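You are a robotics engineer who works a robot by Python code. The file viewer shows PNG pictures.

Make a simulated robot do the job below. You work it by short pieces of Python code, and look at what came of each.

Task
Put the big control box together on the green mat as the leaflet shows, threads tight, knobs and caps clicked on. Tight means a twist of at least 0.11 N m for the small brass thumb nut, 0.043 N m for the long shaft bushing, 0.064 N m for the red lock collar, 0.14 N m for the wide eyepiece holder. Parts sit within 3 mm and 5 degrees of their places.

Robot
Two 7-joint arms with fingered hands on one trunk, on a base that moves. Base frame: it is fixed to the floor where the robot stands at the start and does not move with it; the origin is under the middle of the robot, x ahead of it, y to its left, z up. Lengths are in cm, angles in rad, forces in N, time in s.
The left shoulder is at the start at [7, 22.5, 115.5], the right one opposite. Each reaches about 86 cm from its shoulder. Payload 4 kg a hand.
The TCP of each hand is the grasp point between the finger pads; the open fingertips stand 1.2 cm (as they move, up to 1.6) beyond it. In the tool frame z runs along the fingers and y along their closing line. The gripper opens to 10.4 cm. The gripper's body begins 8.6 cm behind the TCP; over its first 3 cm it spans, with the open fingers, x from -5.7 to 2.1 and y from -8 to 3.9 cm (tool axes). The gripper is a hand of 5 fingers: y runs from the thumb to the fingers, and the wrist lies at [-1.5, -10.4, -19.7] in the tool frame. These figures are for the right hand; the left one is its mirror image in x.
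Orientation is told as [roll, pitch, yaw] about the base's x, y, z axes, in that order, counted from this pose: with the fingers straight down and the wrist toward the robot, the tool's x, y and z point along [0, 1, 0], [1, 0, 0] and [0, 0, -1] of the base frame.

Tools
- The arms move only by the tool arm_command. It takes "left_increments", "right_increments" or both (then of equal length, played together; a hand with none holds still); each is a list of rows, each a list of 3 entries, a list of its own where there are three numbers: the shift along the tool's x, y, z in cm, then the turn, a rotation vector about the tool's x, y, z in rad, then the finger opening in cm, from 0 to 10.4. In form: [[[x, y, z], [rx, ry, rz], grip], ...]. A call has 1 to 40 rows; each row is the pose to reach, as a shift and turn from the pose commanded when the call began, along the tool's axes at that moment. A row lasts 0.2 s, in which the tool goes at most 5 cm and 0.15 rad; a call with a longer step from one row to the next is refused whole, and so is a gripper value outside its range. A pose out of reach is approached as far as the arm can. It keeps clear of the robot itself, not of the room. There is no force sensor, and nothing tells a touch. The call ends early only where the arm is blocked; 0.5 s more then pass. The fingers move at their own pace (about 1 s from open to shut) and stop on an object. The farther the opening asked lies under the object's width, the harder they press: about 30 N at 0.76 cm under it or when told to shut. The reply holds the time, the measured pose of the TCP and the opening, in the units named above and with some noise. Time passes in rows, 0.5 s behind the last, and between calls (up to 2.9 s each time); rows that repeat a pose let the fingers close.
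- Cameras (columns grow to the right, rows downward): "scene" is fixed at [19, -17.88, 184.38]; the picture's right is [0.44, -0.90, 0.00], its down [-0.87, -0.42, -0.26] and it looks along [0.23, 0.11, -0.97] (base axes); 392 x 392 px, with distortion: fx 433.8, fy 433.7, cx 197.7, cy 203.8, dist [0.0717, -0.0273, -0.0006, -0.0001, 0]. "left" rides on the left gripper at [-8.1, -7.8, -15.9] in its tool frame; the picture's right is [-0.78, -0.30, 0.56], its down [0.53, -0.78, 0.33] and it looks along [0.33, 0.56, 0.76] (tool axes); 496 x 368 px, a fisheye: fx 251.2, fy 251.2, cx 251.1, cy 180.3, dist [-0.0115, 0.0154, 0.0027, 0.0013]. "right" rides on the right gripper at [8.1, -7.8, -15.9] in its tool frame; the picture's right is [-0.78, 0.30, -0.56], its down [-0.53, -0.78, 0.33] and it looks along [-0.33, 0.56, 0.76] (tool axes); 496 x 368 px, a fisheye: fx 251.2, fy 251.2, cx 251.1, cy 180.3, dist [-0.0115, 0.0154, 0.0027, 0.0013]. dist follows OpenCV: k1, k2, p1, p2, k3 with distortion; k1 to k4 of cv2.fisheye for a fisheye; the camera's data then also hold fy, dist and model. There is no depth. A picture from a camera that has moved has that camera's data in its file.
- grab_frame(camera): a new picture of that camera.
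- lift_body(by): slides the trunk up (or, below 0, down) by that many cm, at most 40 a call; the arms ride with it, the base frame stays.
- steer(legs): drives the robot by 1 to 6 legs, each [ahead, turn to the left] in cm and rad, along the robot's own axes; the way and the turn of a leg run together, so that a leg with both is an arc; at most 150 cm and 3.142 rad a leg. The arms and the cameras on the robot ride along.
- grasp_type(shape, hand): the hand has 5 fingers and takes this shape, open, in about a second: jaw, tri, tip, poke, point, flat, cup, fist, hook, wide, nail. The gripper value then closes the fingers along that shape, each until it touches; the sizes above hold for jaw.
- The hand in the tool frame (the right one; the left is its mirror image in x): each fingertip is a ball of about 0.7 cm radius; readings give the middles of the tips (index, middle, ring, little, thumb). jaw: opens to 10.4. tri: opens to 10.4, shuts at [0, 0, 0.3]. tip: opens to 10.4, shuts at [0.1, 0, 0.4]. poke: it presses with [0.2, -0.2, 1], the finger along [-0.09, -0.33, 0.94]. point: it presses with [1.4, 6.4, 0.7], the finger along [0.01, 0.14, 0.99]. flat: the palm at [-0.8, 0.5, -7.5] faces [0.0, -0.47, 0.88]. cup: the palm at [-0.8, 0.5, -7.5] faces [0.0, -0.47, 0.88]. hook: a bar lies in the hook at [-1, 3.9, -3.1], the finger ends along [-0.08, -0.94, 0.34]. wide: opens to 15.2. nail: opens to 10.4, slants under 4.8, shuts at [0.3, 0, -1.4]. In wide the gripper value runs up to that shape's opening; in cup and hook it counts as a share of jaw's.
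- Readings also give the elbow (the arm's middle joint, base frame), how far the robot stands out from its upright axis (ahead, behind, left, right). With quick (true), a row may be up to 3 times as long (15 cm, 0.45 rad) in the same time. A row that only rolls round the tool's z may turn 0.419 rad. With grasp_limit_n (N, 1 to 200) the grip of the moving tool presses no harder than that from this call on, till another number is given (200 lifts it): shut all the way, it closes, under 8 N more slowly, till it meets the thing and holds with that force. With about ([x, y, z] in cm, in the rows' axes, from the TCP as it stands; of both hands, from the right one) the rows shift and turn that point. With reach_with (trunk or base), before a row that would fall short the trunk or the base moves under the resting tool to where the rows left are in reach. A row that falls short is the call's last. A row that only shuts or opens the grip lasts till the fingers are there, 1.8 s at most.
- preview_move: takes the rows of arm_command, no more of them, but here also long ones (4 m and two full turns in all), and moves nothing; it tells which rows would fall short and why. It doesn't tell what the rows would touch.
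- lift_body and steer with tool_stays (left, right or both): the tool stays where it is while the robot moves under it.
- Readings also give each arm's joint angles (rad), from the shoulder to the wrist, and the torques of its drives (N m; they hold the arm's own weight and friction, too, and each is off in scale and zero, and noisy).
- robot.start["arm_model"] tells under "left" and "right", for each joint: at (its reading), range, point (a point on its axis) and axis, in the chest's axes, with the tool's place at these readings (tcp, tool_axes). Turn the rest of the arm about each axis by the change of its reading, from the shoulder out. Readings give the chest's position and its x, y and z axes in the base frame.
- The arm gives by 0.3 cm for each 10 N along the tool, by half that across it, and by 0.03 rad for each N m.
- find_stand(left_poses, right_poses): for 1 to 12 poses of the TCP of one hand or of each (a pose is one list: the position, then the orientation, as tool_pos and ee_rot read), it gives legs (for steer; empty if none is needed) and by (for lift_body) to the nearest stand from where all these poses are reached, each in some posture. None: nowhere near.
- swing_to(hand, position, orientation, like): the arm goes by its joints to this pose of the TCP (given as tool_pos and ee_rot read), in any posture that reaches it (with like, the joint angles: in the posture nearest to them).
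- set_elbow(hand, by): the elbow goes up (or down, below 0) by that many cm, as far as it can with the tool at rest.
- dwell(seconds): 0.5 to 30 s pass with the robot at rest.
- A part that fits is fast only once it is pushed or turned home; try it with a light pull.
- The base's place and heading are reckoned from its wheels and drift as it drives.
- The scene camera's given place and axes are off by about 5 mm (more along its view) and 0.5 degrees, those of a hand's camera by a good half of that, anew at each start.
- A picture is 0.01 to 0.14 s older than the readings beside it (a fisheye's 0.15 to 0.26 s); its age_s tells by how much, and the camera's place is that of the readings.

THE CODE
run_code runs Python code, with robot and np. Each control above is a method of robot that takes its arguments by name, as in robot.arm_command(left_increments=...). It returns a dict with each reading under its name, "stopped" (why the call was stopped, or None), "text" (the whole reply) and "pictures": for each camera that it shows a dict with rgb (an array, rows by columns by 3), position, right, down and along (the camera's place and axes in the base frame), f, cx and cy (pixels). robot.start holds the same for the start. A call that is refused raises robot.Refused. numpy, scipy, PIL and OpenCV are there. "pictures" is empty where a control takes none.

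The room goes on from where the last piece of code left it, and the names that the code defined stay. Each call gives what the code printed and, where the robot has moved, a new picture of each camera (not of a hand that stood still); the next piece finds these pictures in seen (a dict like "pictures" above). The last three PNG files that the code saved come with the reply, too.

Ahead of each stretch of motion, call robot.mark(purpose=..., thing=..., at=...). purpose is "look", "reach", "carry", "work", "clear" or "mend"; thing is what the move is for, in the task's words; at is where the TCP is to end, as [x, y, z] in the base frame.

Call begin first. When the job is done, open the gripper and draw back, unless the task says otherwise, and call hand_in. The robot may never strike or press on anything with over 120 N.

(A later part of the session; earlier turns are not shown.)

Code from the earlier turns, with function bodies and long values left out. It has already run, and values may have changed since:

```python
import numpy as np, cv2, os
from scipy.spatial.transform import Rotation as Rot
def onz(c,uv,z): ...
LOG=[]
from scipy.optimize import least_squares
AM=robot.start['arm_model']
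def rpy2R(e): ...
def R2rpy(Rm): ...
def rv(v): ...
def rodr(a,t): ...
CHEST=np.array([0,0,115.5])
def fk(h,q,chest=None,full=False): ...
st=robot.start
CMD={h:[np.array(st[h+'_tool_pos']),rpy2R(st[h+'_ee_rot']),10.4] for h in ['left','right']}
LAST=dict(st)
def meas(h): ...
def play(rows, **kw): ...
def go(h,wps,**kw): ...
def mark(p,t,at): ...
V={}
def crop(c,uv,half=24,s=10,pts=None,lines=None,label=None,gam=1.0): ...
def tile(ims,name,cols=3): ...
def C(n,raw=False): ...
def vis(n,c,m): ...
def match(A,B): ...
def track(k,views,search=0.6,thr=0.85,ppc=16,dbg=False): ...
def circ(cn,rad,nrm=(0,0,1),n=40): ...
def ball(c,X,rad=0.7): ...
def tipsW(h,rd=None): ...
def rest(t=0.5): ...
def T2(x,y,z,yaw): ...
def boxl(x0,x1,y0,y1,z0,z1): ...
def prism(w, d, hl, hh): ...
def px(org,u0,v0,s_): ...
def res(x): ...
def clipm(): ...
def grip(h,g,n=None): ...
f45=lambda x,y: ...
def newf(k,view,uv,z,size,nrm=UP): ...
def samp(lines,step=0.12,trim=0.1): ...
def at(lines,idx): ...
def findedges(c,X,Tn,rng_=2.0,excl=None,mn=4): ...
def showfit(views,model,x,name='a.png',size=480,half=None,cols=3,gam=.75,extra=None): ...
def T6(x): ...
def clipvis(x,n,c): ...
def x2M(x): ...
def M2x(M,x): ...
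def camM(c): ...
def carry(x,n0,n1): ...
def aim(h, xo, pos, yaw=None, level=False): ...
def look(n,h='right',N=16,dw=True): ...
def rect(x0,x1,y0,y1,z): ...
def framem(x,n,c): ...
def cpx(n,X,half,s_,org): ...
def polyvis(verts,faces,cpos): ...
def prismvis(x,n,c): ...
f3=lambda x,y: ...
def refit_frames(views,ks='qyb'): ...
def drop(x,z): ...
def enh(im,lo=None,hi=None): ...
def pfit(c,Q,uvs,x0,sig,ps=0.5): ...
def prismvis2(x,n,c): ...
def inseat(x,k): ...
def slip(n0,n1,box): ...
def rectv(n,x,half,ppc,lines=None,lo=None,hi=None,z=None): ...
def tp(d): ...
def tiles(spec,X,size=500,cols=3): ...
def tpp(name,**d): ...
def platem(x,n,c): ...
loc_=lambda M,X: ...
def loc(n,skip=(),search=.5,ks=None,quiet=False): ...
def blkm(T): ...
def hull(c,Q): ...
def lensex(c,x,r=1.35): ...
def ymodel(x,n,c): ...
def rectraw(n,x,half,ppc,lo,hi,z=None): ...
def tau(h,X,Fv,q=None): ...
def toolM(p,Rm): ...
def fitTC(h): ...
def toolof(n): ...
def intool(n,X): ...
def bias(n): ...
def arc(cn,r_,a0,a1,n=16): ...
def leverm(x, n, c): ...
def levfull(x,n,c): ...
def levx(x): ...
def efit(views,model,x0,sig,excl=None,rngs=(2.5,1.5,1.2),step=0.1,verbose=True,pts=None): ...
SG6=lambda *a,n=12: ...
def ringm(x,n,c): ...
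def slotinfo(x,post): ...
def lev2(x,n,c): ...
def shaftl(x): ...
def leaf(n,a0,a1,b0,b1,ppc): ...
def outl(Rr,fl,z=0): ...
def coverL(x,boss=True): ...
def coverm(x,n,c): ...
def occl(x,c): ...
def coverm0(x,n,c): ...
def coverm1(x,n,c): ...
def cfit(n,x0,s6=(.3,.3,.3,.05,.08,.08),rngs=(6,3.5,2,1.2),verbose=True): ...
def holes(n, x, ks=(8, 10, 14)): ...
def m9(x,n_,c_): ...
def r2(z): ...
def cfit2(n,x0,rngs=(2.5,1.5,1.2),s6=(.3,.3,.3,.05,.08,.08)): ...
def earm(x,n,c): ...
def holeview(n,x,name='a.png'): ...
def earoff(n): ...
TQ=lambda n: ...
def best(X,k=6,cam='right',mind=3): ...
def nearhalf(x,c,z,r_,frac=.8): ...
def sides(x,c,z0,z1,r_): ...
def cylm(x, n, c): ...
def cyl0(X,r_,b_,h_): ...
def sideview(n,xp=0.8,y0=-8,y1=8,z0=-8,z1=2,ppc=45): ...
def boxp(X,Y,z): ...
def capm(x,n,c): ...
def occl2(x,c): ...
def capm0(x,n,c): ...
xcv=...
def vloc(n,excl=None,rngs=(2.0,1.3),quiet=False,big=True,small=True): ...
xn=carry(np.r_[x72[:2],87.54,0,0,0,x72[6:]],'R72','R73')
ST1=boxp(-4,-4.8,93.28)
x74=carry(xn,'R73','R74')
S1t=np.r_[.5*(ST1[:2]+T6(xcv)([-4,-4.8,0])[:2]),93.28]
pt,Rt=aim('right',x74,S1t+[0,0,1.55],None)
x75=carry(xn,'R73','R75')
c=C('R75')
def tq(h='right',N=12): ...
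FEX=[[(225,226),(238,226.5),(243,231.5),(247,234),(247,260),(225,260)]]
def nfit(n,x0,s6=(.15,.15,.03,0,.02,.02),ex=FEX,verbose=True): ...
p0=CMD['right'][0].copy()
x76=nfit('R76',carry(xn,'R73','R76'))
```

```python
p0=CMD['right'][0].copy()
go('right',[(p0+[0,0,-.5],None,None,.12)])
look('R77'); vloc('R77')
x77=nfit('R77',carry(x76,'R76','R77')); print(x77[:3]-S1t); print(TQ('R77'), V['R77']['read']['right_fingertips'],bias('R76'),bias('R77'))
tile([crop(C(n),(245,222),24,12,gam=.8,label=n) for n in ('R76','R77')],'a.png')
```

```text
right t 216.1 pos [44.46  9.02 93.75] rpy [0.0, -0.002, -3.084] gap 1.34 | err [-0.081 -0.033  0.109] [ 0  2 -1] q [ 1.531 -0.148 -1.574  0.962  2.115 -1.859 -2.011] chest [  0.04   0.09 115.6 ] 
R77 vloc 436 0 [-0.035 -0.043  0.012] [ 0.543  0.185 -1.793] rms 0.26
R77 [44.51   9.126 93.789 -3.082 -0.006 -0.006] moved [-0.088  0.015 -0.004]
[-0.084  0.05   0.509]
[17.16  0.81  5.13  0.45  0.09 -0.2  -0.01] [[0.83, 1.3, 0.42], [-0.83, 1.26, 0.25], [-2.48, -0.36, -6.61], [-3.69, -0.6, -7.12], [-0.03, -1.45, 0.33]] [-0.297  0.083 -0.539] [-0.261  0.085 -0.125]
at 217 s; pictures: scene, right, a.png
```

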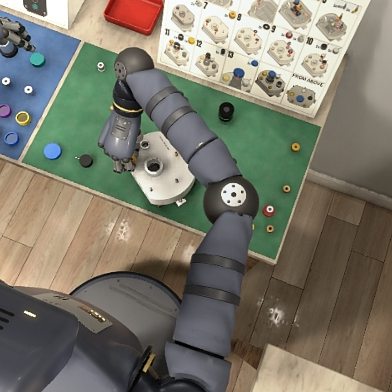

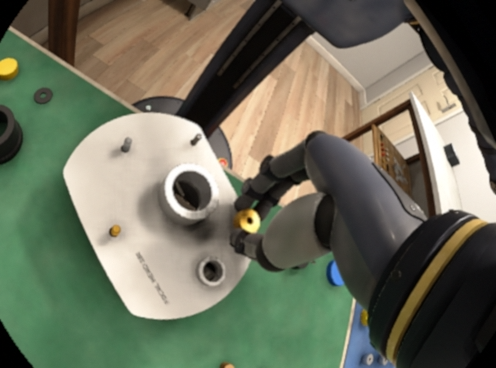

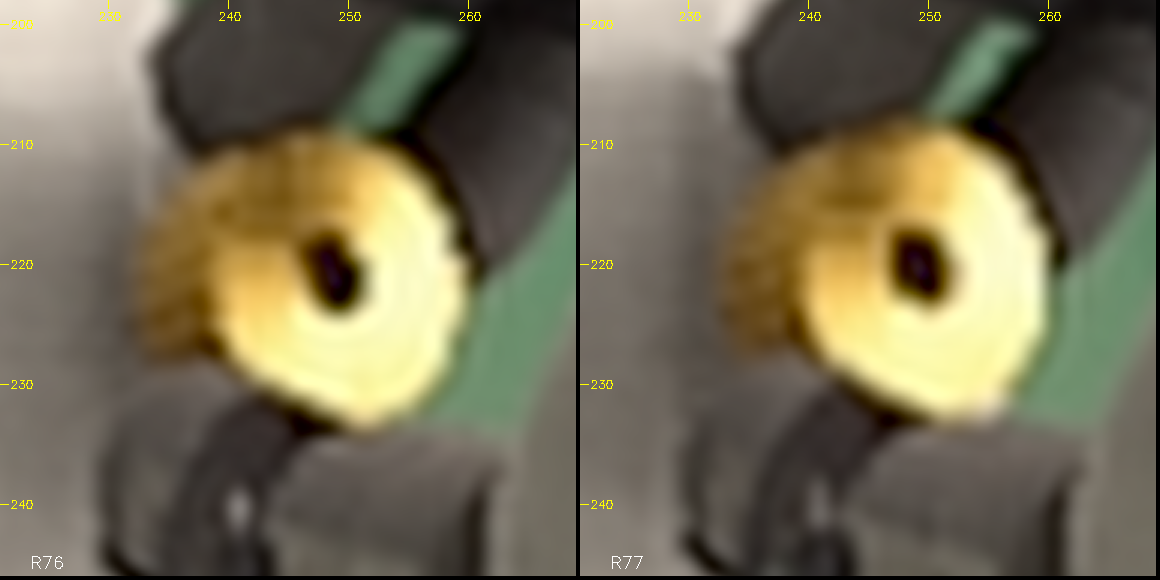

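```python
def twist(h,axis_t,dyaw,dz=0.,dxy=(0,0),g=None,rate=.145,**kw):
    # turn about the upright through the tool point axis_t
    p,Rm,g0=CMD[h]; A=p+Rm@np.array(axis_t); n=max(1,int(np.ceil(abs(dyaw)/rate))); rows=[]
    for k in range(1,n+1):
        Rk=rv([0,0,dyaw*k/n])@Rm; rows.append((A+np.r_[dxy,dz]*k/n-Rk@np.array(axis_t),Rk,g0 if g is None else g))
    o=play({h:rows},**kw); st(h); return o
def st(h):
    p,Rm=meas(h); e=Rot.from_matrix(Rm@CMD[h][1].T).as_rotvec(); t_=np.array(LAST[h+'_fingertips'])
    print('t %.1f yaw %.2f z %.2f'%(LAST['time_s'],R2rpy(CMD[h][1])[2],CMD[h][0][2]),'err',np.round(p-CMD[h][0],2),np.round(e*1e3).astype(int),'tq',LAST[h+'_joint torques'],'gap',LAST[h+'_finger_gap'],'tips',t_[[0,1,4]].ravel())
ax=intool('R77',S1t+[0,0,.2]); print(ax, intool('R76',x76[:3]))
mark('work','brass thumb nut',CMD['right'][0])
ax=np.array([0.0,-0.03,0.3])
for k in range(2): twist('right',ax,-.8,-.04,(.025,.02))
look('R78'); vloc('R78')
x78=nfit('R78',carry(x77,'R77','R78'),s6=(.15,.15,.1,0,.02,.02)); print(x78[:3]-S1t,bias('R78'))
tile([crop(C(n),(245,222),24,12,gam=.8,label=n) for n in ('R77','R78')],'a.png')
```

```text
[-0.12   0.2    0.287] [-0.155  0.195 -0.026]
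t 218.3 yaw 2.40 z 93.60 err [-0.15 -0.04  0.21] [-2  2  2] tq [17.87, 0.49, 7.4, 0.25, -0.02, 0.93, -0.11] gap 1.46 tips [ 0.83  1.3   0.42 -0.83  1.26  0.25  0.09 -1.37  0.22]
t 220.0 yaw 1.60 z 93.56 err [-0.21 -0.04  0.18] [ 5 -2  1] tq [16.69, 1.77, 7.23, -1.37, -0.61, 1.02, -0.13] gap 1.26 tips [ 0.83  1.3   0.42 -0.81  1.31  0.31 -0.02 -1.49  0.28]
R78 vloc 263 0 [-0.006  0.002 -0.054] [0.138 0.152 0.632] rms 0.3
R78 [44.567  9.132 93.773  1.597 -0.003 -0.008] moved [-0.111 -0.083  0.025]
[-0.027  0.056  0.493] [ 0.109  0.196 -0.164]
at 220 s; pictures: scene, right, a.png
```

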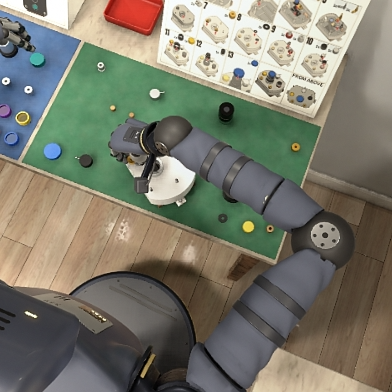

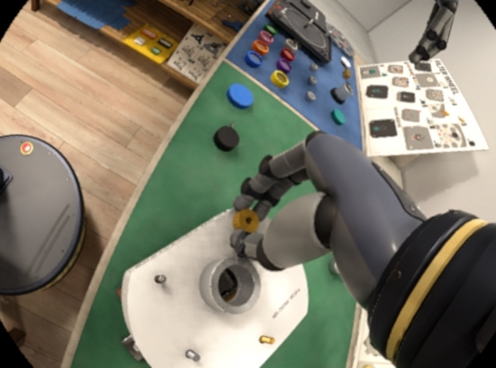

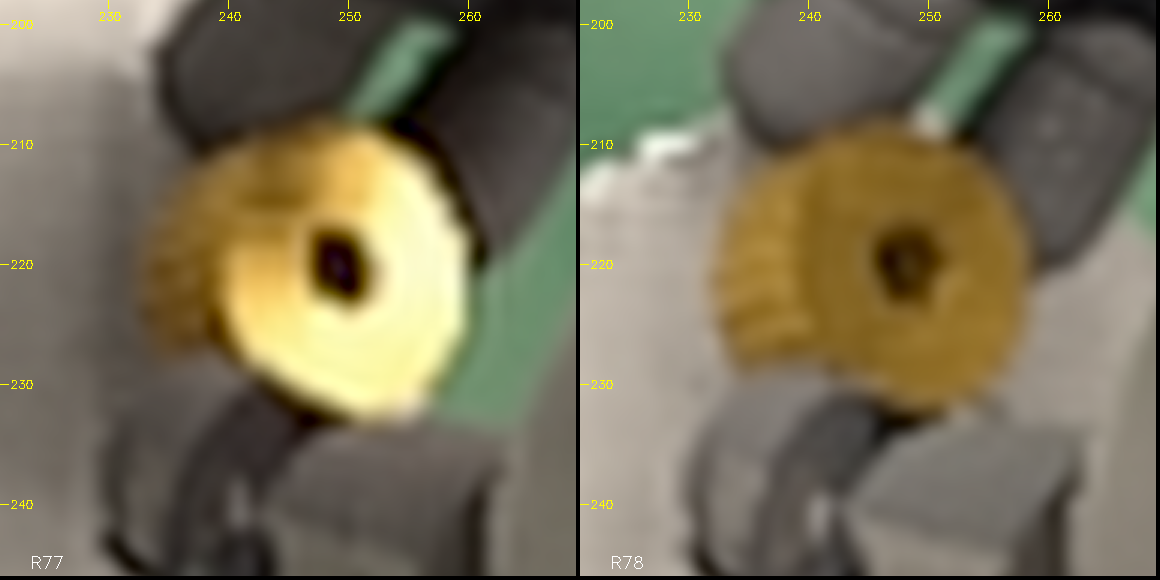

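```python
print(type(LOG),len(LOG), (list(LOG[0].keys())[:6] if len(LOG) and isinstance(LOG[0],dict) else LOG[:1]))
RD=[]
def upd(o):
    global LAST,CHEST
    for k,v in o.items():
        if k!='pictures': LAST[k]=v
    CHEST=np.array(LAST['chest position']); RD.append({k:v for k,v in LAST.items() if k not in('pictures','arm_model','text')})
def gfeat(h,q):
    m=AM[h]; Rm=np.eye(3); t=np.zeros(3); pts=[]; axs=[]; Rs=[]
    for i in range(7):
        pts.append(Rm@m['pt'][i]+t); axs.append(Rm@m['ax'][i])
        Ri=rodr(m['ax'][i],q[i]-m['at'][i]); t=Rm@(m['pt'][i]-Ri@m['pt'][i])+t; Rm=Rm@Ri; Rs.append(Rm)
    A=np.zeros((7,28)); g=np.array([0,0,9.81])
    for i in range(7):
        for j in range(i,7):
            A[i,4*j]=axs[i]@np.cross((pts[j]-pts[i])/100,g)
            for k in range(3): A[i,4*j+1+k]=axs[i]@np.cross(Rs[j][:,k]*.1,g)
    return A
dat={}
for n in V:
    r_=V[n].get('read')
    if r_ and 'right_joint torques' in r_ and V[n]['cam']=='right' and n not in ('R69','R77','R78'): dat[r_['time_s']]=(n,np.array(r_['right_joint angles']),np.array(r_['right_joint torques']))
A_=np.array([gfeat('right',d_[1]) for d_ in dat.values()]); Y_=np.array([d_[2] for d_ in dat.values()]); SGT=np.array([.5,.5,.35,.35,.1,.1,.04])
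def gres(z):
    r_=((A_@z[:28])*(1+z[28:35])+z[35:42]-Y_)/SGT
    return np.r_[(np.sign(r_)*np.sqrt(np.log1p(r_*r_))).ravel(),z[:28]/2,z[28:35]/.06,z[35:42]/SGT]
GM=least_squares(gres,np.zeros(42)).x
rs=(A_@GM[:28])*(1+GM[28:35])+GM[35:42]-Y_
print(len(dat),'mad',np.median(np.abs(rs),0)*1.48,GM[28:35],GM[35:42])
def wrench(h='right',r_=None):
    r_=r_ or LAST; q=np.array(r_[h+'_joint angles']); d=(np.array(r_[h+'_joint torques'])-GM[35:42])/(1+GM[28:35])-gfeat(h,q)@GM[:28]
    p,Rt,pts,axs=fk(h,q,None,True); p=p+Rt@[0,0,.3]
    J=np.c_[np.cross(axs,(p-pts)/100),axs]   # force and moment that the hand puts on the thing
    W=np.vstack([J/SGT[:,None],np.diag([1/20]*3+[1/.08,1/.08,1/.5])]); w=np.linalg.lstsq(W,np.r_[d/SGT,np.zeros(6)],rcond=None)[0]
    return w
for n in ['R64','R65','R66','R67','R68','R69','R70','R71','R72','R73','R74','R75','R76','R77','R78']: print(n,np.round(wrench('right',V[n]['read']),2))
```

```text
<class 'list'> 0 []
77 mad [0.546 0.477 0.244 0.194 0.045 0.044 0.023] [ 0.039 -0.007  0.042 -0.059  0.009 -0.026 -0.   ] [-0.114  0.008  0.087  0.572 -0.014  0.092 -0.017]
R64 [ 0.15 -0.12  3.04 -0.02 -0.01  0.03]
R65 [ 0.17 -0.17  2.84 -0.    0.01 -0.  ]
R66 [ 0.25 -0.16  2.73  0.01  0.01  0.04]
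R67 [-0.02  0.01  2.65  0.   -0.01  0.01]
R68 [-0.18  0.28  0.67 -0.03 -0.02  0.01]
R69 [ 0.58 -0.13 -7.32  0.04  0.03  0.14]
R70 [-0.04  0.46 -0.54 -0.01 -0.   -0.01]
R71 [-0.04 -0.44  0.53  0.02 -0.01  0.03]
R72 [ 0.17 -0.23 -0.05  0.    0.    0.02]
R73 [-0.02  0.25 -0.39  0.    0.    0.02]
R74 [-0.33 -0.2  -0.62 -0.01  0.01 -0.02]
R75 [ 0.04 -0.03  0.05  0.01 -0.    0.02]
R76 [ 0.56 -0.21 -0.15 -0.02  0.    0.03]
R77 [ 0.83 -1.36 -3.41  0.02  0.01 -0.01]
R78 [ 3.23  0.52 -2.74  0.01  0.01 -0.02]
at 220 s; pictures: none, as the robot has not moved
```

```python
def st(h):
    p,Rm=meas(h); t_=np.array(LAST[h+'_fingertips'])
    print('t %.1f yaw %.2f'%(LAST['time_s'],R2rpy(CMD[h][1])[2]),'cmd',np.round(CMD[h][0],2),'err',np.round(p-CMD[h][0],2),'W',np.round(wrench(h),2) if h=='right' else LAST[h+'_joint torques'],'tq7',LAST[h+'_joint torques'][6],'gap',LAST[h+'_finger_gap'],'tips',t_[[0,1,4]].ravel())
ax=np.array([-.13,.2,.3])
twist('right',ax,-.9,-.03,(-.2,0))
twist('right',ax,-.9,-.03,(0,0))
look('R79'); vloc('R79')
x79=nfit('R79',carry(x78,'R78','R79'),s6=(.15,.15,.1,0,.02,.02)); print(x79[:3]-S1t,bias('R79'))
tile([crop(C(n),(245,222),24,12,gam=.8,label=n) for n in ('R78','R79')],'a.png')
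```

```text
t 222.3 yaw 0.70 cmd [44.31  9.3  93.53] err [-0.05 -0.07  0.06] W [ 1.39  1.98 -2.85 -0.02  0.01  0.02] tq7 -0.02 gap 1.24 tips [ 0.73  1.3   0.44 -0.95  1.32  0.38 -0.11 -1.45  0.31]
t 224.0 yaw -0.20 cmd [44.37  9.5  93.5 ] err [-0.01 -0.1   0.06] W [ 3.29  3.66 -3.86 -0.01 -0.03 -0.07] tq7 0.19 gap 1.44 tips [ 0.85  1.18  0.38 -1.01  1.3   0.31 -0.07 -1.53  0.2 ]
R79 vloc 168 0 [-0.004 -0.028 -0.027] [ 0.576  0.141 -1.153] rms 0.21
R79 [44.593  9.098 93.697 -0.199  0.    -0.014] moved [-0.01  -0.127  0.082]
[-0.001  0.022  0.417] [-0.043  0.17  -0.067]
at 225 s; pictures: scene, right, a.png
```

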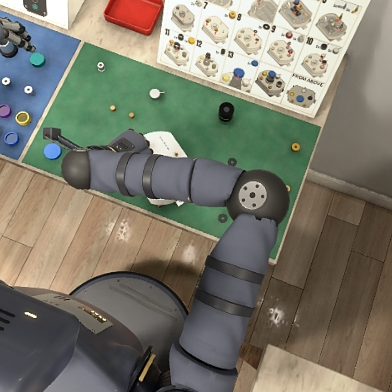

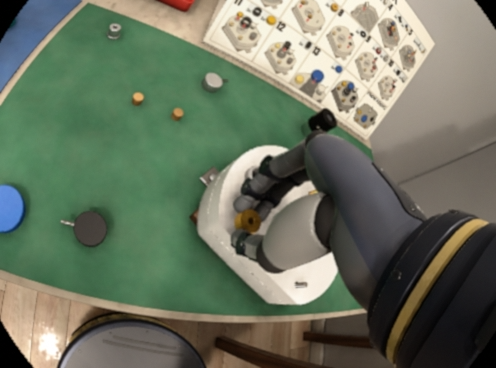

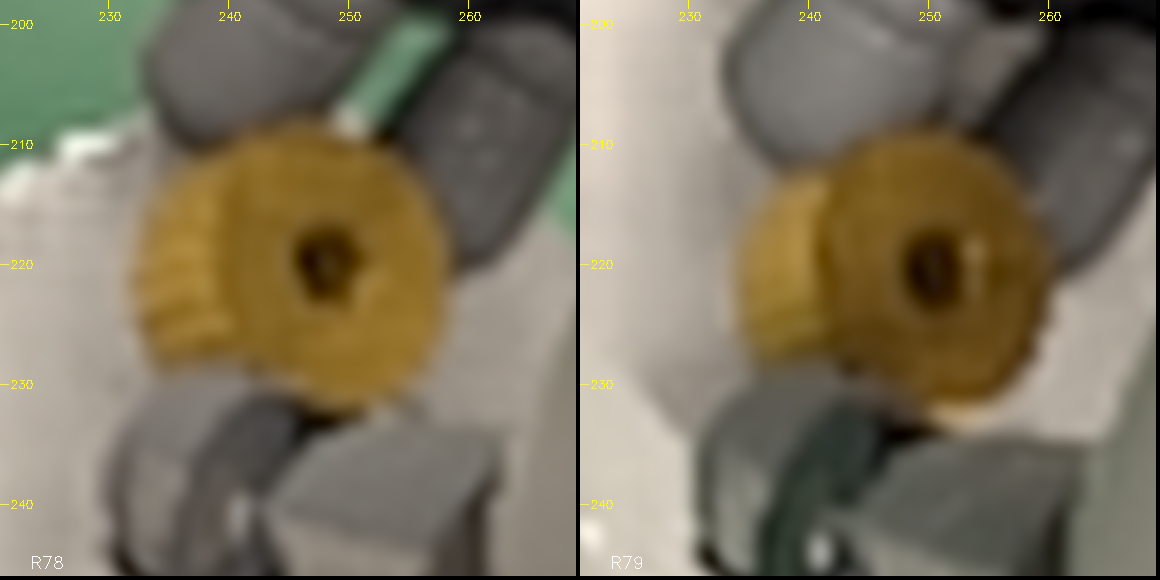

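```python
BI=np.array([-.2,.12,-.04])
def ringrows(h,ctr,ax,ys,zs,gs,bi=None):
    bi=BI if bi is None else bi; rows=[]
    for y,z,g in zip(ys,zs,gs):
        Rk=rpy2R([0,0,y]); p=np.r_[ctr[:2],0]-Rk@np.r_[ax[:2],0]+np.r_[bi[:2],z+bi[2]]; rows.append((p,Rk,float(g)))
    return rows
def regrip(h,ctr,ax,y0,y1,z1,gopen,lift,n_=None,bi=None):
    bi=BI if bi is None else bi; z0=CMD[h][0][2]-bi[2]; n=int(np.ceil(abs(y1-y0)/.145)); u=np.arange(1,n+1)/n
    arch=np.clip(np.minimum(u,1-u)*abs(y1-y0)/.9,0,1); arch=arch*arch*(3-2*arch)
    play({h:[(CMD[h][0],CMD[h][1],gopen)]})
    play({h:ringrows(h,ctr,ax,y0+(y1-y0)*u,z0+(z1-z0)*u+lift*arch,[gopen]*n,bi)})
    play({h:[(CMD[h][0],CMD[h][1],0.)]},**({} if n_ is None else dict(grasp_limit_n=n_))); st(h)
regrip('right',S1t,ax,-.2,3.4,93.68,2.8,1.3,10)
look('R80'); vloc('R80')
x80=nfit('R80',np.r_[S1t[:2],93.7,0,0,0,xn[6:]],s6=(.02,.02,.15,0,.01,.01)); print(bias('R80'))
tile([crop(C(n),(245,222),24,12,gam=.8,label=n,lines=cylm(x80,'',C(n)) if n=='R80' else None) for n in ('R77','R80')],'a.png')
```

```text
t 233.0 yaw -2.88 cmd [44.62  9.12 93.64] err [-0.04  0.15 -0.02] W [ 1.34  0.32 -0.45  0.    0.01 -0.04] tq7 -0.01 gap 1.37 tips [ 0.84  1.36  0.37 -0.83  1.47  0.4  -0.03 -1.4   0.27]
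R80 vloc 427 0 [0.023 0.022 0.02 ] [ 0.586  0.269 -2.568] rms 0.33
R80 [44.597  9.069 93.864  0.    -0.     0.01 ] moved [ 0.002 -0.007  0.164]
[-0.319  0.06  -0.014]
at 234 s; pictures: scene, right, a.png
```

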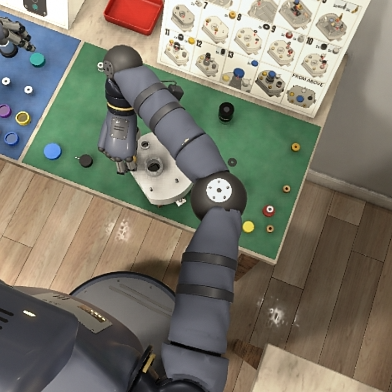

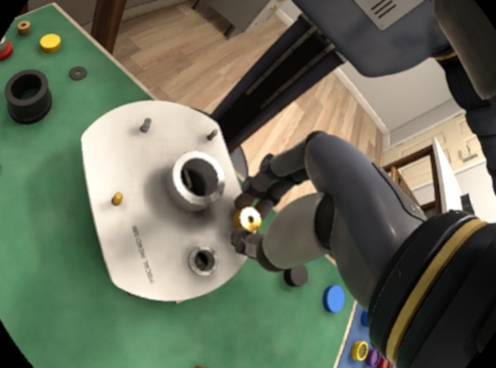

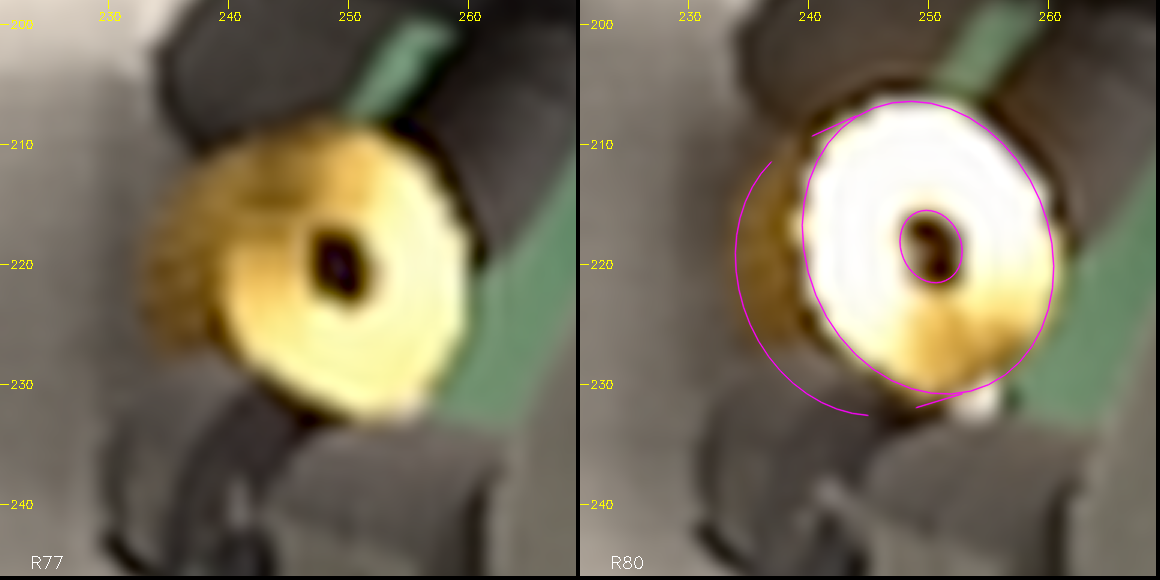

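```python
def stroke(h,ctr,ax,y0,y1,z0,z1,bi=None,rate=.145):
    n=int(np.ceil(abs(y1-y0)/rate)); u=np.arange(1,n+1)/n
    play({h:ringrows(h,ctr,ax,y0+(y1-y0)*u,z0+(z1-z0)*np.minimum(1,u+.3),[0.]*n,bi)}); st(h)
stroke('right',S1t,ax,3.4,1.6,93.68,93.55)
look('R81'); vloc('R81'); x81=nfit('R81',np.r_[S1t[:2],93.7,0,0,0,xn[6:]],s6=(.02,.02,.15,0,.01,.01))
stroke('right',S1t,ax,1.6,-.2,93.55,93.5)
look('R82'); vloc('R82'); x82=nfit('R82',np.r_[S1t[:2],93.7,0,0,0,xn[6:]],s6=(.02,.02,.15,0,.01,.01))
for n in ('R77','R78','R79'): nfit(n,np.r_[S1t[:2],93.7,0,0,0,xn[6:]],s6=(.02,.02,.15,0,.01,.01))
tile([crop(C(n),(245,222),24,9,gam=.8,label=n) for n in ('R78','R81','R79','R82')],'a.png',2)
```

```text
t 236.6 yaw 1.60 cmd [44.27  8.99 93.51] err [ 0.09  0.01 -0.01] W [ 0.45  1.43 -1.77  0.01  0.01  0.01] tq7 -0.04 gap 1.66 tips [ 0.82  1.28  0.28 -0.89  1.38  0.31 -0.1  -1.42  0.2 ]
R81 vloc 257 0 [0.054 0.01  0.068] [1.536 0.372 0.593] rms 0.29
R81 [44.551  9.113 93.76   0.     0.     0.007] moved [-0.044  0.037  0.06 ]
t 240.4 yaw -0.20 cmd [44.22  9.36 93.46] err [-0.09 -0.15  0.04] W [-0.26  2.47 -0.21 -0.    0.02  0.01] tq7 0.05 gap 1.62 tips [ 0.84  1.34  0.31 -0.89  1.38  0.31 -0.1  -1.26  0.3 ]
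R82 vloc 167 0 [ 0.001 -0.067 -0.1  ] [ 1.07   1.189 -1.978] rms 0.23
R82 [44.599  9.08  93.655  0.     0.015  0.006] moved [ 0.005  0.004 -0.045]
R77 [44.578  9.074 93.901  0.     0.003 -0.001] moved [-0.016 -0.002  0.201]
R78 [44.557  9.11  93.803  0.     0.     0.001] moved [-0.037  0.034  0.103]
R79 [44.609  9.085 93.695  0.     0.008 -0.   ] moved [ 0.015  0.009 -0.005]
at 241 s; pictures: scene, right, a.png
```

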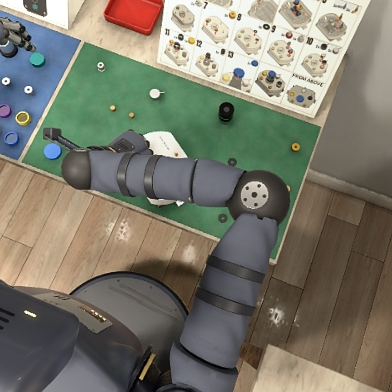

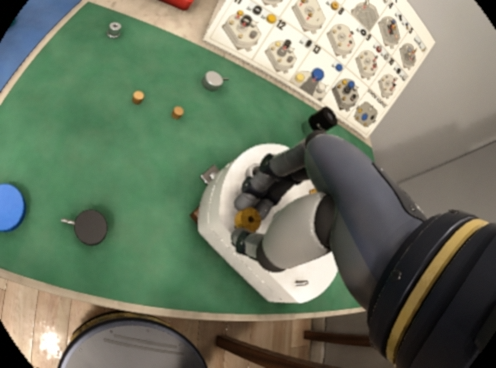

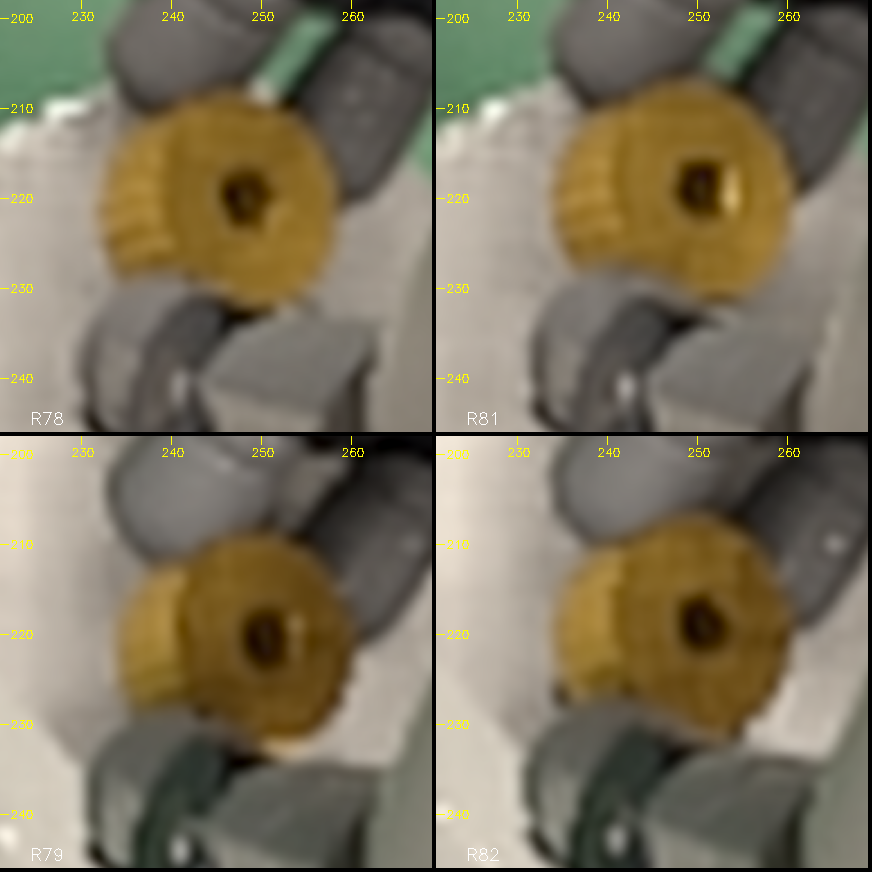

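```python
BI=np.array([-.2,.08,-.04])
def zfit(n,ctr,z0,model_x):
    vloc(n,quiet=True); x=nfit(n,np.r_[ctr[:2],z0,0,0,0,model_x[6:]],s6=(.02,.02,.15,0,.01,.01),verbose=False); print('   ',n,'top',x[2].round(3)); return x
cnt=[82]
def nl(h='right',N=16):
    cnt[0]+=1; n=('R' if h=='right' else 'L')+str(cnt[0]); look(n,h,N); return n
zt=93.66
for k in range(2):
    regrip('right',S1t,ax,-.2,3.45,zt,2.8,1.3,10)
    stroke('right',S1t,ax,3.45,1.6,zt,zt-.12)
    if wrench()[5]<-.09: break
    stroke('right',S1t,ax,1.6,-.2,zt-.12,zt-.16)
    n=nl(); zfit(n,S1t,zt,xn); zt-=.04
    if wrench()[5]<-.09: break
tile([crop(C(n_),(245,222),24,9,gam=.8,label=n_) for n_ in ('R82',n)],'a.png',2)
```

```text
t 249.0 yaw -2.83 cmd [44.62  9.09 93.62] err [-0.05  0.03 -0.06] W [ 1.38  0.2  -0.44 -0.    0.01  0.02] tq7 -0.05 gap 1.26 tips [ 0.89  1.16  0.39 -0.91  1.41  0.43  0.02 -1.3   0.29]
t 252.2 yaw 1.60 cmd [44.27  8.95 93.5 ] err [-0.03  0.11  0.03] W [-1.91 -1.77  0.45  0.   -0.02 -0.12] tq7 0.13 gap 1.18 tips [ 0.89  1.16  0.39 -0.91  1.41  0.43 -0.02 -1.37  0.36]
at 252 s; pictures: scene, right, a.png
```

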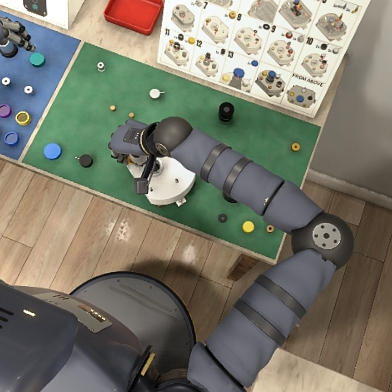

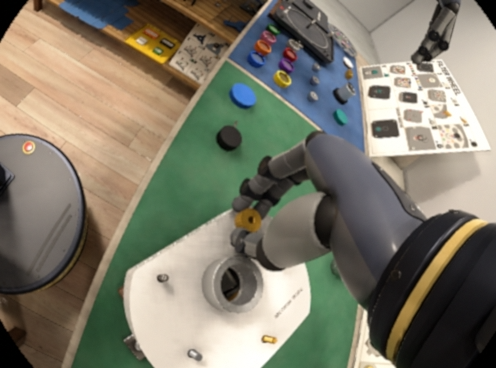

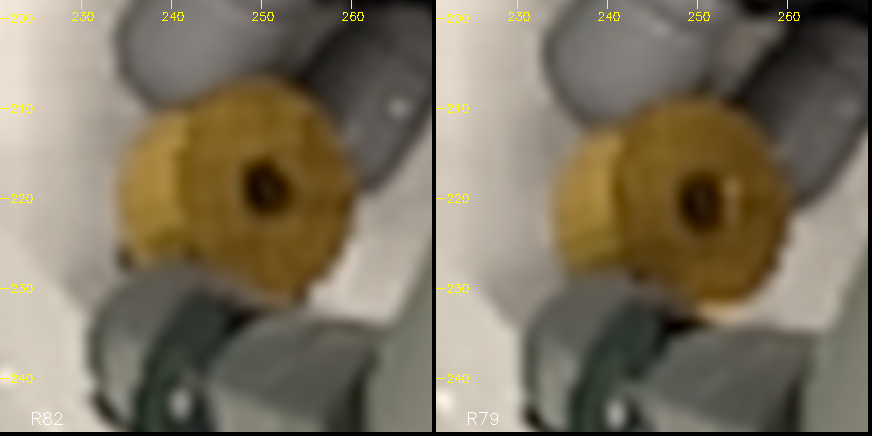

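```python
def wavg(n=5,h='right'):
    W=[]
    for i in range(n): rest(); W.append(wrench(h))
    print('W',np.round(np.mean(W,0),3),'sd',np.round(np.std(W,0),3)); return np.mean(W,0)
wavg(3)
n=nl(); zfit(n,S1t,93.66,xn); st('right')
tile([crop(C(n_),(245,222),30,10,gam=.8,label=n_) for n_ in ('R81',n)],'a.png',2)
```

```text
W [-1.886 -1.393 -0.079 -0.003  0.    -0.025] sd [0.22  0.124 0.239 0.006 0.007 0.019]
    R83 top 93.702
t 254.2 yaw 1.60 cmd [44.27  8.95 93.5 ] err [-0.03  0.11  0.03] W [-1.91 -1.62 -0.05  0.01 -0.   -0.04] tq7 0.07 gap 1.18 tips [ 0.89  1.16  0.39 -0.91  1.41  0.43 -0.02 -1.37  0.36]
at 254 s; pictures: scene, a.png
```

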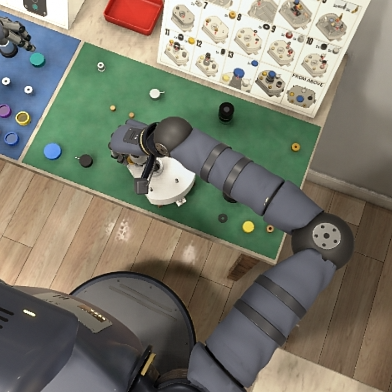

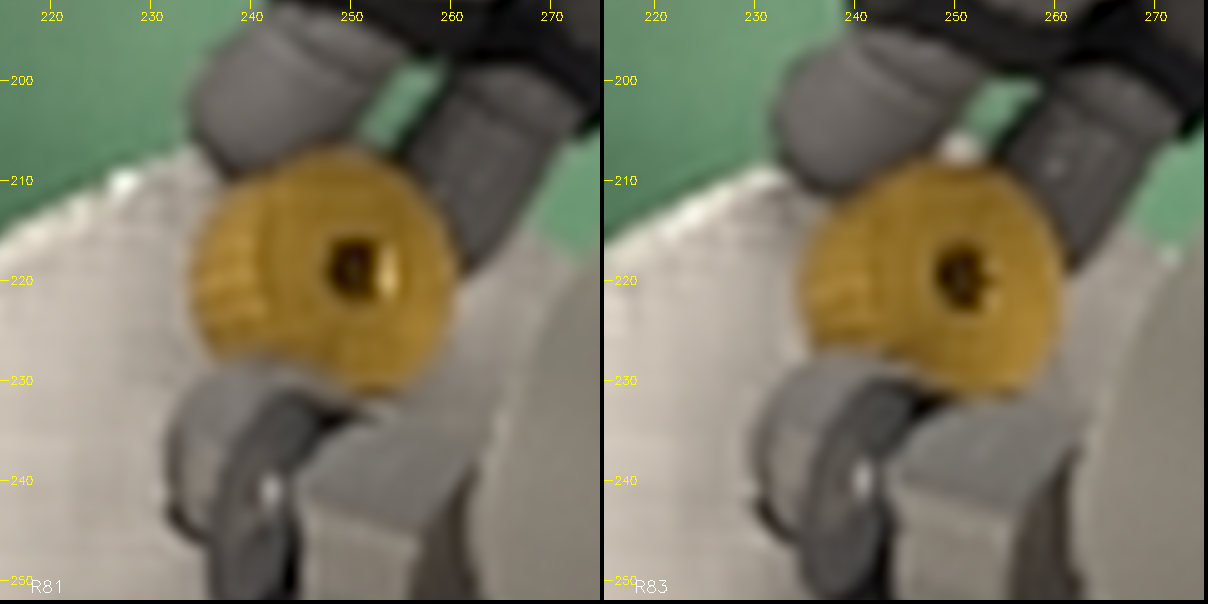

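```python
stroke('right',S1t,ax,1.6,1.0,93.54,93.5)
n=nl(); zfit(n,S1t,93.66,xn); st('right'); na=n
stroke('right',S1t,ax,1.0,.4,93.5,93.48)
n=nl(); zfit(n,S1t,93.66,xn); st('right')
tile([crop(C(n_),(245,222),24,9,gam=.8,label=n_) for n_ in ('R83',na,n)],'a.png',3)
```

```text
t 255.7 yaw 1.00 cmd [44.18  9.06 93.46] err [0.01 0.06 0.12] W [-1.98 -0.48 -0.55  0.01 -0.01 -0.03] tq7 0.04 gap 1.24 tips [ 0.89  1.16  0.39 -0.91  1.41  0.43  0.07 -1.32  0.31]
    R84 top 93.657
t 256.2 yaw 1.00 cmd [44.18  9.06 93.46] err [0.   0.04 0.12] W [-1.51 -0.47 -1.16  0.01  0.01  0.03] tq7 -0.02 gap 1.26 tips [ 0.89  1.16  0.39 -0.91  1.41  0.43  0.12 -1.36  0.13]
t 257.5 yaw 0.40 cmd [44.16  9.2  93.44] err [-0.07  0.02  0.12] W [-0.01 -0.73  0.26  0.    0.03 -0.05] tq7 0.0 gap 1.33 tips [ 0.89  1.16  0.39 -0.91  1.41  0.43  0.02 -1.42  0.25]
    R85 top 93.583
t 258.0 yaw 0.40 cmd [44.16  9.2  93.44] err [-0.07  0.02  0.12] W [ 0.53 -0.38 -0.24  0.    0.    0.03] tq7 -0.05 gap 1.33 tips [ 0.89  1.16  0.39 -0.91  1.41  0.43  0.02 -1.42  0.25]
at 258 s; pictures: scene, right, a.png
```

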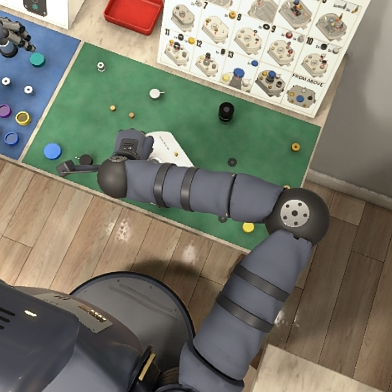

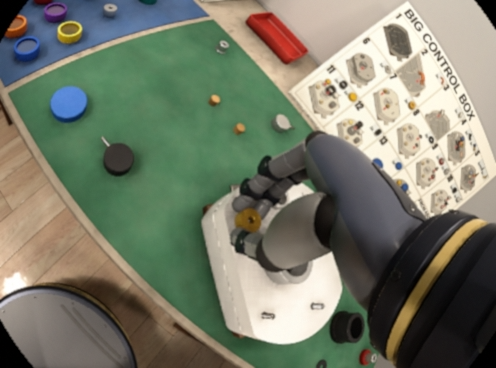

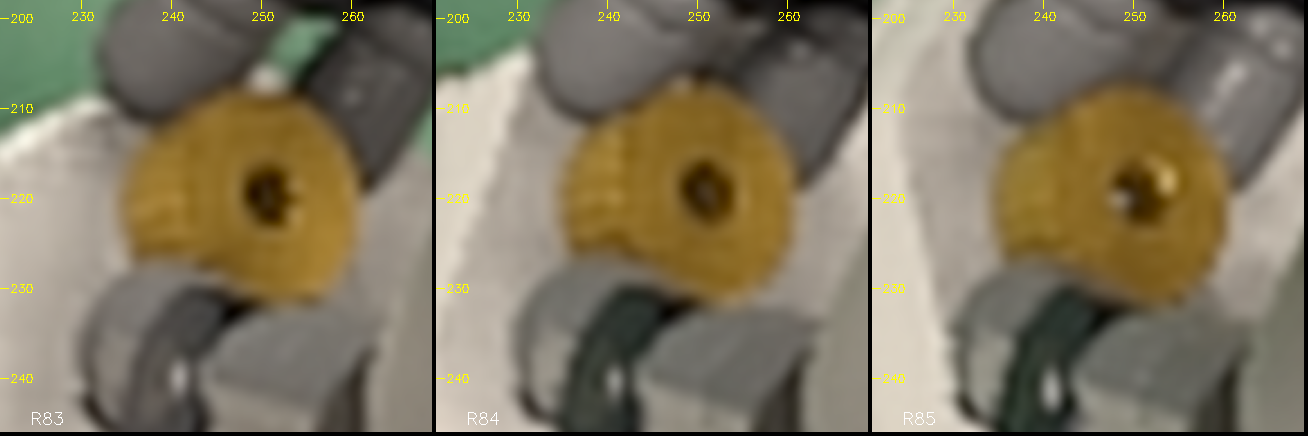

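```python
stroke('right',S1t,ax,.4,-.2,93.48,93.44)
zt=93.6
if wrench()[5]>-.09:
    regrip('right',S1t,ax,-.2,3.45,zt,2.8,1.3,10)
    stroke('right',S1t,ax,3.45,1.6,zt,zt-.12)
    n=nl(); zfit(n,S1t,zt,xn); st('right')
tile([crop(C(n_),(245,222),24,9,gam=.8,label=n_) for n_ in ('R83',n)],'a.png',2)
```

```text
t 259.3 yaw -0.20 cmd [44.22  9.32 93.4 ] err [ 0.07 -0.03 -0.02] W [ 0.17  0.33 -1.02 -0.01  0.02 -0.06] tq7 0.02 gap 1.33 tips [ 0.89  1.16  0.39 -0.91  1.41  0.43 -0.06 -1.38  0.19]
t 267.6 yaw -2.83 cmd [44.62  9.09 93.56] err [-0.03  0.04 -0.02] W [-0.07 -0.31 -0.62 -0.    0.01  0.05] tq7 -0.05 gap 1.1 tips [ 0.9   1.32  0.44 -0.75  1.49  0.41  0.02 -1.3   0.26]
t 270.7 yaw 1.60 cmd [44.27  8.95 93.44] err [0.02 0.01 0.13] W [-0.48 -0.52 -1.03  0.02  0.    0.04] tq7 -0.05 gap 1.08 tips [ 0.9   1.32  0.44 -0.92  1.48  0.42  0.02 -1.3   0.26]
    R86 top 93.681
t 271.2 yaw 1.60 cmd [44.27  8.95 93.44] err [ 0.01 -0.    0.14] W [-0.83 -0.67 -1.07 -0.01  0.01  0.04] tq7 -0.03 gap 1.08 tips [ 0.9   1.32  0.44 -0.92  1.48  0.42  0.02 -1.3   0.26]
at 271 s; pictures: scene, right, a.png
```

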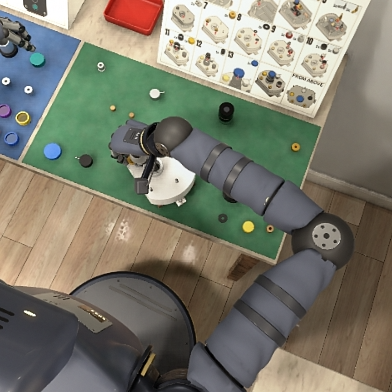

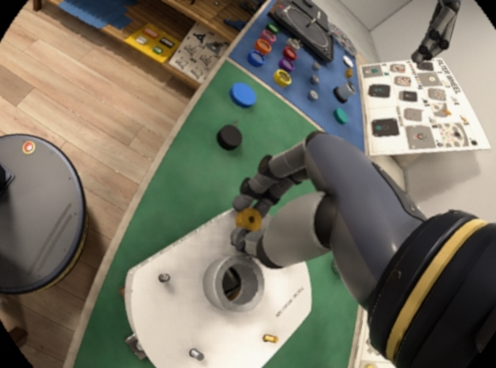

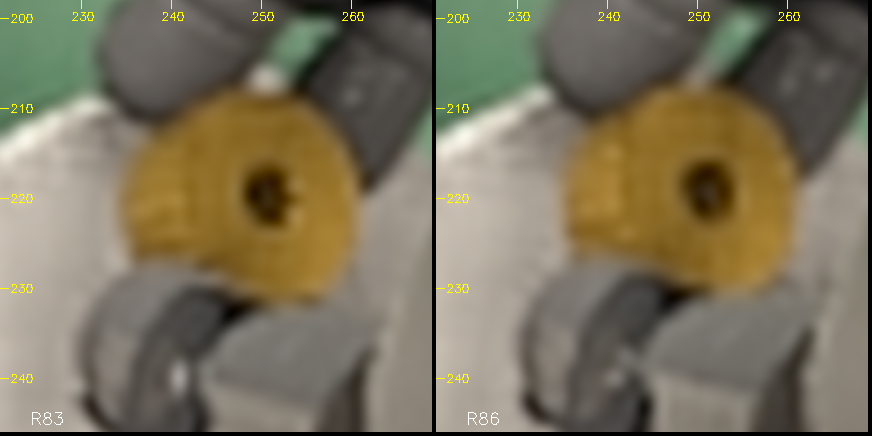

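```python
def tight(): return wrench()[5]<-.09
stroke('right',S1t,ax,1.6,-.2,zt-.12,zt-.17)
for k in range(2):
    if tight(): break
    zt-=.04
    regrip('right',S1t,ax,-.2,3.45,zt,2.8,1.3,10)
    stroke('right',S1t,ax,3.45,1.6,zt,zt-.12)
    n=nl(); zfit(n,S1t,zt,xn); st('right')
    if tight(): break
    stroke('right',S1t,ax,1.6,-.2,zt-.12,zt-.17)
tile([crop(C(n_),(245,222),24,9,gam=.8,label=n_) for n_ in ('R86',n)],'a.png',2)
```

```text
t 274.2 yaw -0.20 cmd [44.22  9.32 93.39] err [-0.05  0.1   0.14] W [ 0.34 -0.89 -3.07 -0.02 -0.02  0.02] tq7 -0.09 gap 1.08 tips [ 0.79  1.17  0.44 -0.79  1.48  0.37  0.02 -1.3   0.26]
t 282.4 yaw -2.83 cmd [44.62  9.09 93.52] err [-0.   -0.05 -0.01] W [ 0.1   0.07 -0.28 -0.01  0.   -0.  ] tq7 -0.01 gap 1.34 tips [ 0.98  1.26  0.41 -0.77  1.54  0.39 -0.01 -1.32  0.34]
t 285.5 yaw 1.60 cmd [44.27  8.95 93.4 ] err [-0.04 -0.06 -0.01] W [ 2.63  1.58 -0.69  0.   -0.01 -0.01] tq7 -0.1 gap 1.34 tips [ 0.84  1.35  0.29 -0.84  1.54  0.39 -0.02 -1.3   0.27]
    R87 top 93.596
t 286.0 yaw 1.60 cmd [44.27  8.95 93.4 ] err [-0.04 -0.06 -0.01] W [ 2.58  1.44 -0.34  0.    0.   -0.05] tq7 -0.06 gap 1.34 tips [ 0.84  1.35  0.29 -0.84  1.54  0.39 -0.02 -1.3   0.27]
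t 288.9 yaw -0.20 cmd [44.22  9.32 93.35] err [-0.04 -0.02 -0.04] W [ 1.24 -2.8  -1.48 -0.    0.   -0.1 ] tq7 -0.02 gap 1.38 tips [ 0.84  1.35  0.29 -0.84  1.54  0.39 -0.02 -1.3   0.27]
at 289 s; pictures: scene, right, a.png
```

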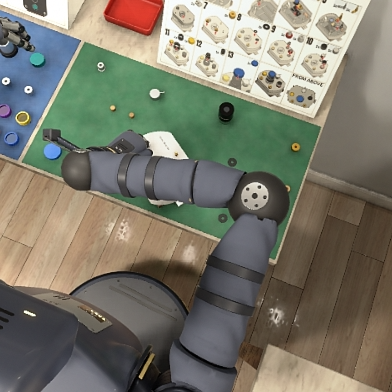

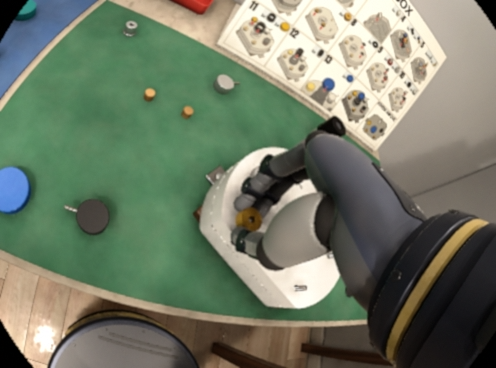

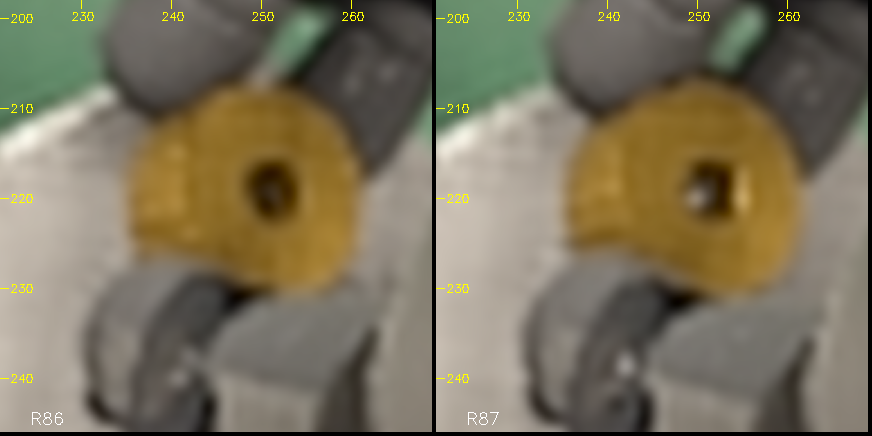

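```python
wavg(2)
zt=93.53
regrip('right',S1t,ax,-.2,3.45,zt,2.8,1.3,10)
stroke('right',S1t,ax,3.45,2.5,zt,zt-.08)
stroke('right',S1t,ax,2.5,1.6,zt-.08,zt-.12)
n=nl(); zfit(n,S1t,zt,xn); st('right')
tile([crop(C(n_),(245,222),24,9,gam=.8,label=n_) for n_ in ('R87',n)],'a.png',2)
```

```text
W [ 0.675 -3.328 -1.01   0.006 -0.002 -0.023] sd [0.273 0.029 0.09  0.002 0.007 0.005]
t 298.1 yaw -2.83 cmd [44.62  9.09 93.49] err [-0.05 -0.19  0.11] W [ 0.48 -0.05 -0.96  0.02  0.02 -0.01] tq7 -0.03 gap 1.64 tips [ 0.92  1.3   0.48 -0.92  1.58  0.34  0.07 -1.51  0.2 ]
t 300.0 yaw 2.50 cmd [44.48  8.93 93.41] err [ 0.04 -0.15  0.01] W [-0.3   1.04 -0.84  0.02  0.    0.02] tq7 -0.06 gap 1.32 tips [ 0.92  1.26  0.23 -0.86  1.44  0.43 -0.02 -1.33  0.2 ]
t 301.9 yaw 1.60 cmd [44.27  8.95 93.37] err [-0.07 -0.18 -0.01] W [ 1.42  0.24 -1.03  0.02  0.    0.04] tq7 -0.11 gap 1.33 tips [ 0.92  1.26  0.23 -0.86  1.44  0.43 -0.02 -1.33  0.2 ]
    R88 top 93.611
t 302.4 yaw 1.60 cmd [44.27  8.95 93.37] err [-0.07 -0.19 -0.01] W [ 1.32  0.96 -2.74 -0.01  0.01  0.02] tq7 -0.09 gap 1.33 tips [ 0.92  1.26  0.23 -0.86  1.44  0.43 -0.02 -1.33  0.2 ]
at 302 s; pictures: scene, right, a.png
```

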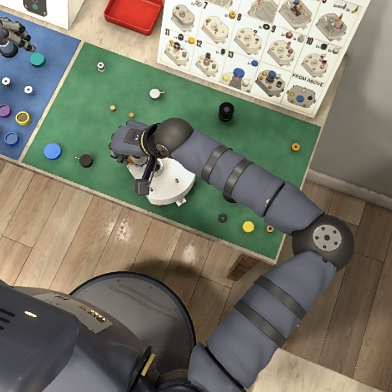

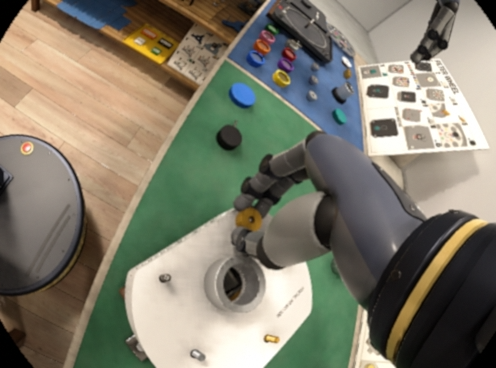

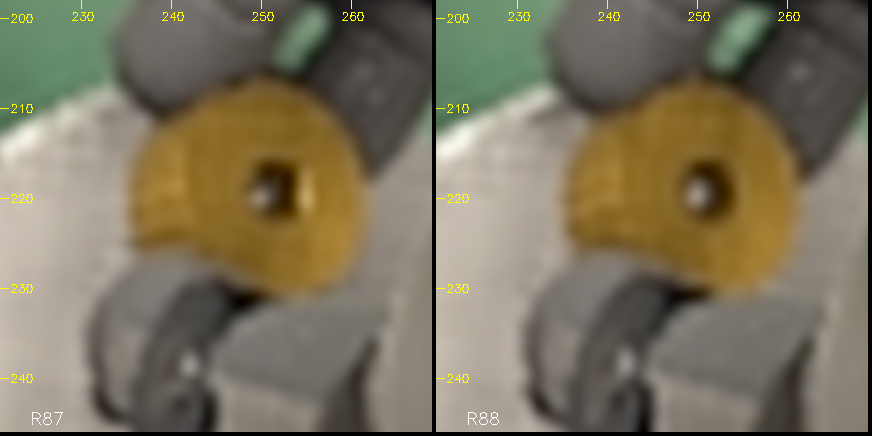

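```python
def tight(): return wrench()[5]<-.09 and LAST['right_joint torques'][6]>.05
def turns(ctr,ax,zt,y0,ymid,y1,nmax,gopen=2.8,lift=1.3,F=10,first_from=None,dz=.04,model_x=None):
    for k in range(nmax):
        if not(k==0 and first_from is not None):
            regrip('right',ctr,ax,y1,y0,zt,gopen,lift,F)
            stroke('right',ctr,ax,y0,ymid,zt,zt-.12)
            if tight(): return True,zt
            if model_x is not None: n=nl(); zfit(n,ctr,zt,model_x)
        stroke('right',ctr,ax,ymid,y1,zt-.12,zt-.16)
        if tight(): return True,zt
        zt-=dz
    return False,zt
ok,zt=turns(S1t,ax,zt,3.45,1.6,-.2,2,first_from=1.6,model_x=xn); print(ok,zt)
```

```text
t 305.3 yaw -0.20 cmd [44.22  9.32 93.33] err [ 0.02 -0.05 -0.01] W [ 0.4  -2.58 -2.27 -0.01  0.02 -0.02] tq7 -0.11 gap 1.38 tips [ 0.96  1.31  0.45 -0.78  1.48  0.35  0.   -1.17  0.24]
t 313.5 yaw -2.83 cmd [44.62  9.09 93.45] err [-0.06 -0.06 -0.05] W [ 0.78  0.09 -0.45  0.    0.01  0.01] tq7 -0.04 gap 1.16 tips [ 0.85  1.31  0.44 -0.96  1.61  0.35  0.01 -1.26  0.27]
t 317.2 yaw 1.60 cmd [44.27  8.95 93.33] err [ 0.03 -0.05  0.13] W [ 2.66 -0.38 -2.64 -0.01  0.02  0.03] tq7 -0.16 gap 1.31 tips [ 0.85  1.31  0.44 -0.84  1.47  0.33  0.12 -1.3   0.29]
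    R89 top 93.555
t 320.8 yaw -0.20 cmd [44.22  9.32 93.29] err [ 0.06 -0.05 -0.01] W [ 1.39 -2.67 -2.63 -0.01 -0.02 -0.02] tq7 -0.09 gap 1.16 tips [ 0.96  1.25  0.37 -0.88  1.46  0.42 -0.03 -1.29  0.29]
False 93.44999999999999
at 321 s; pictures: scene, right
```

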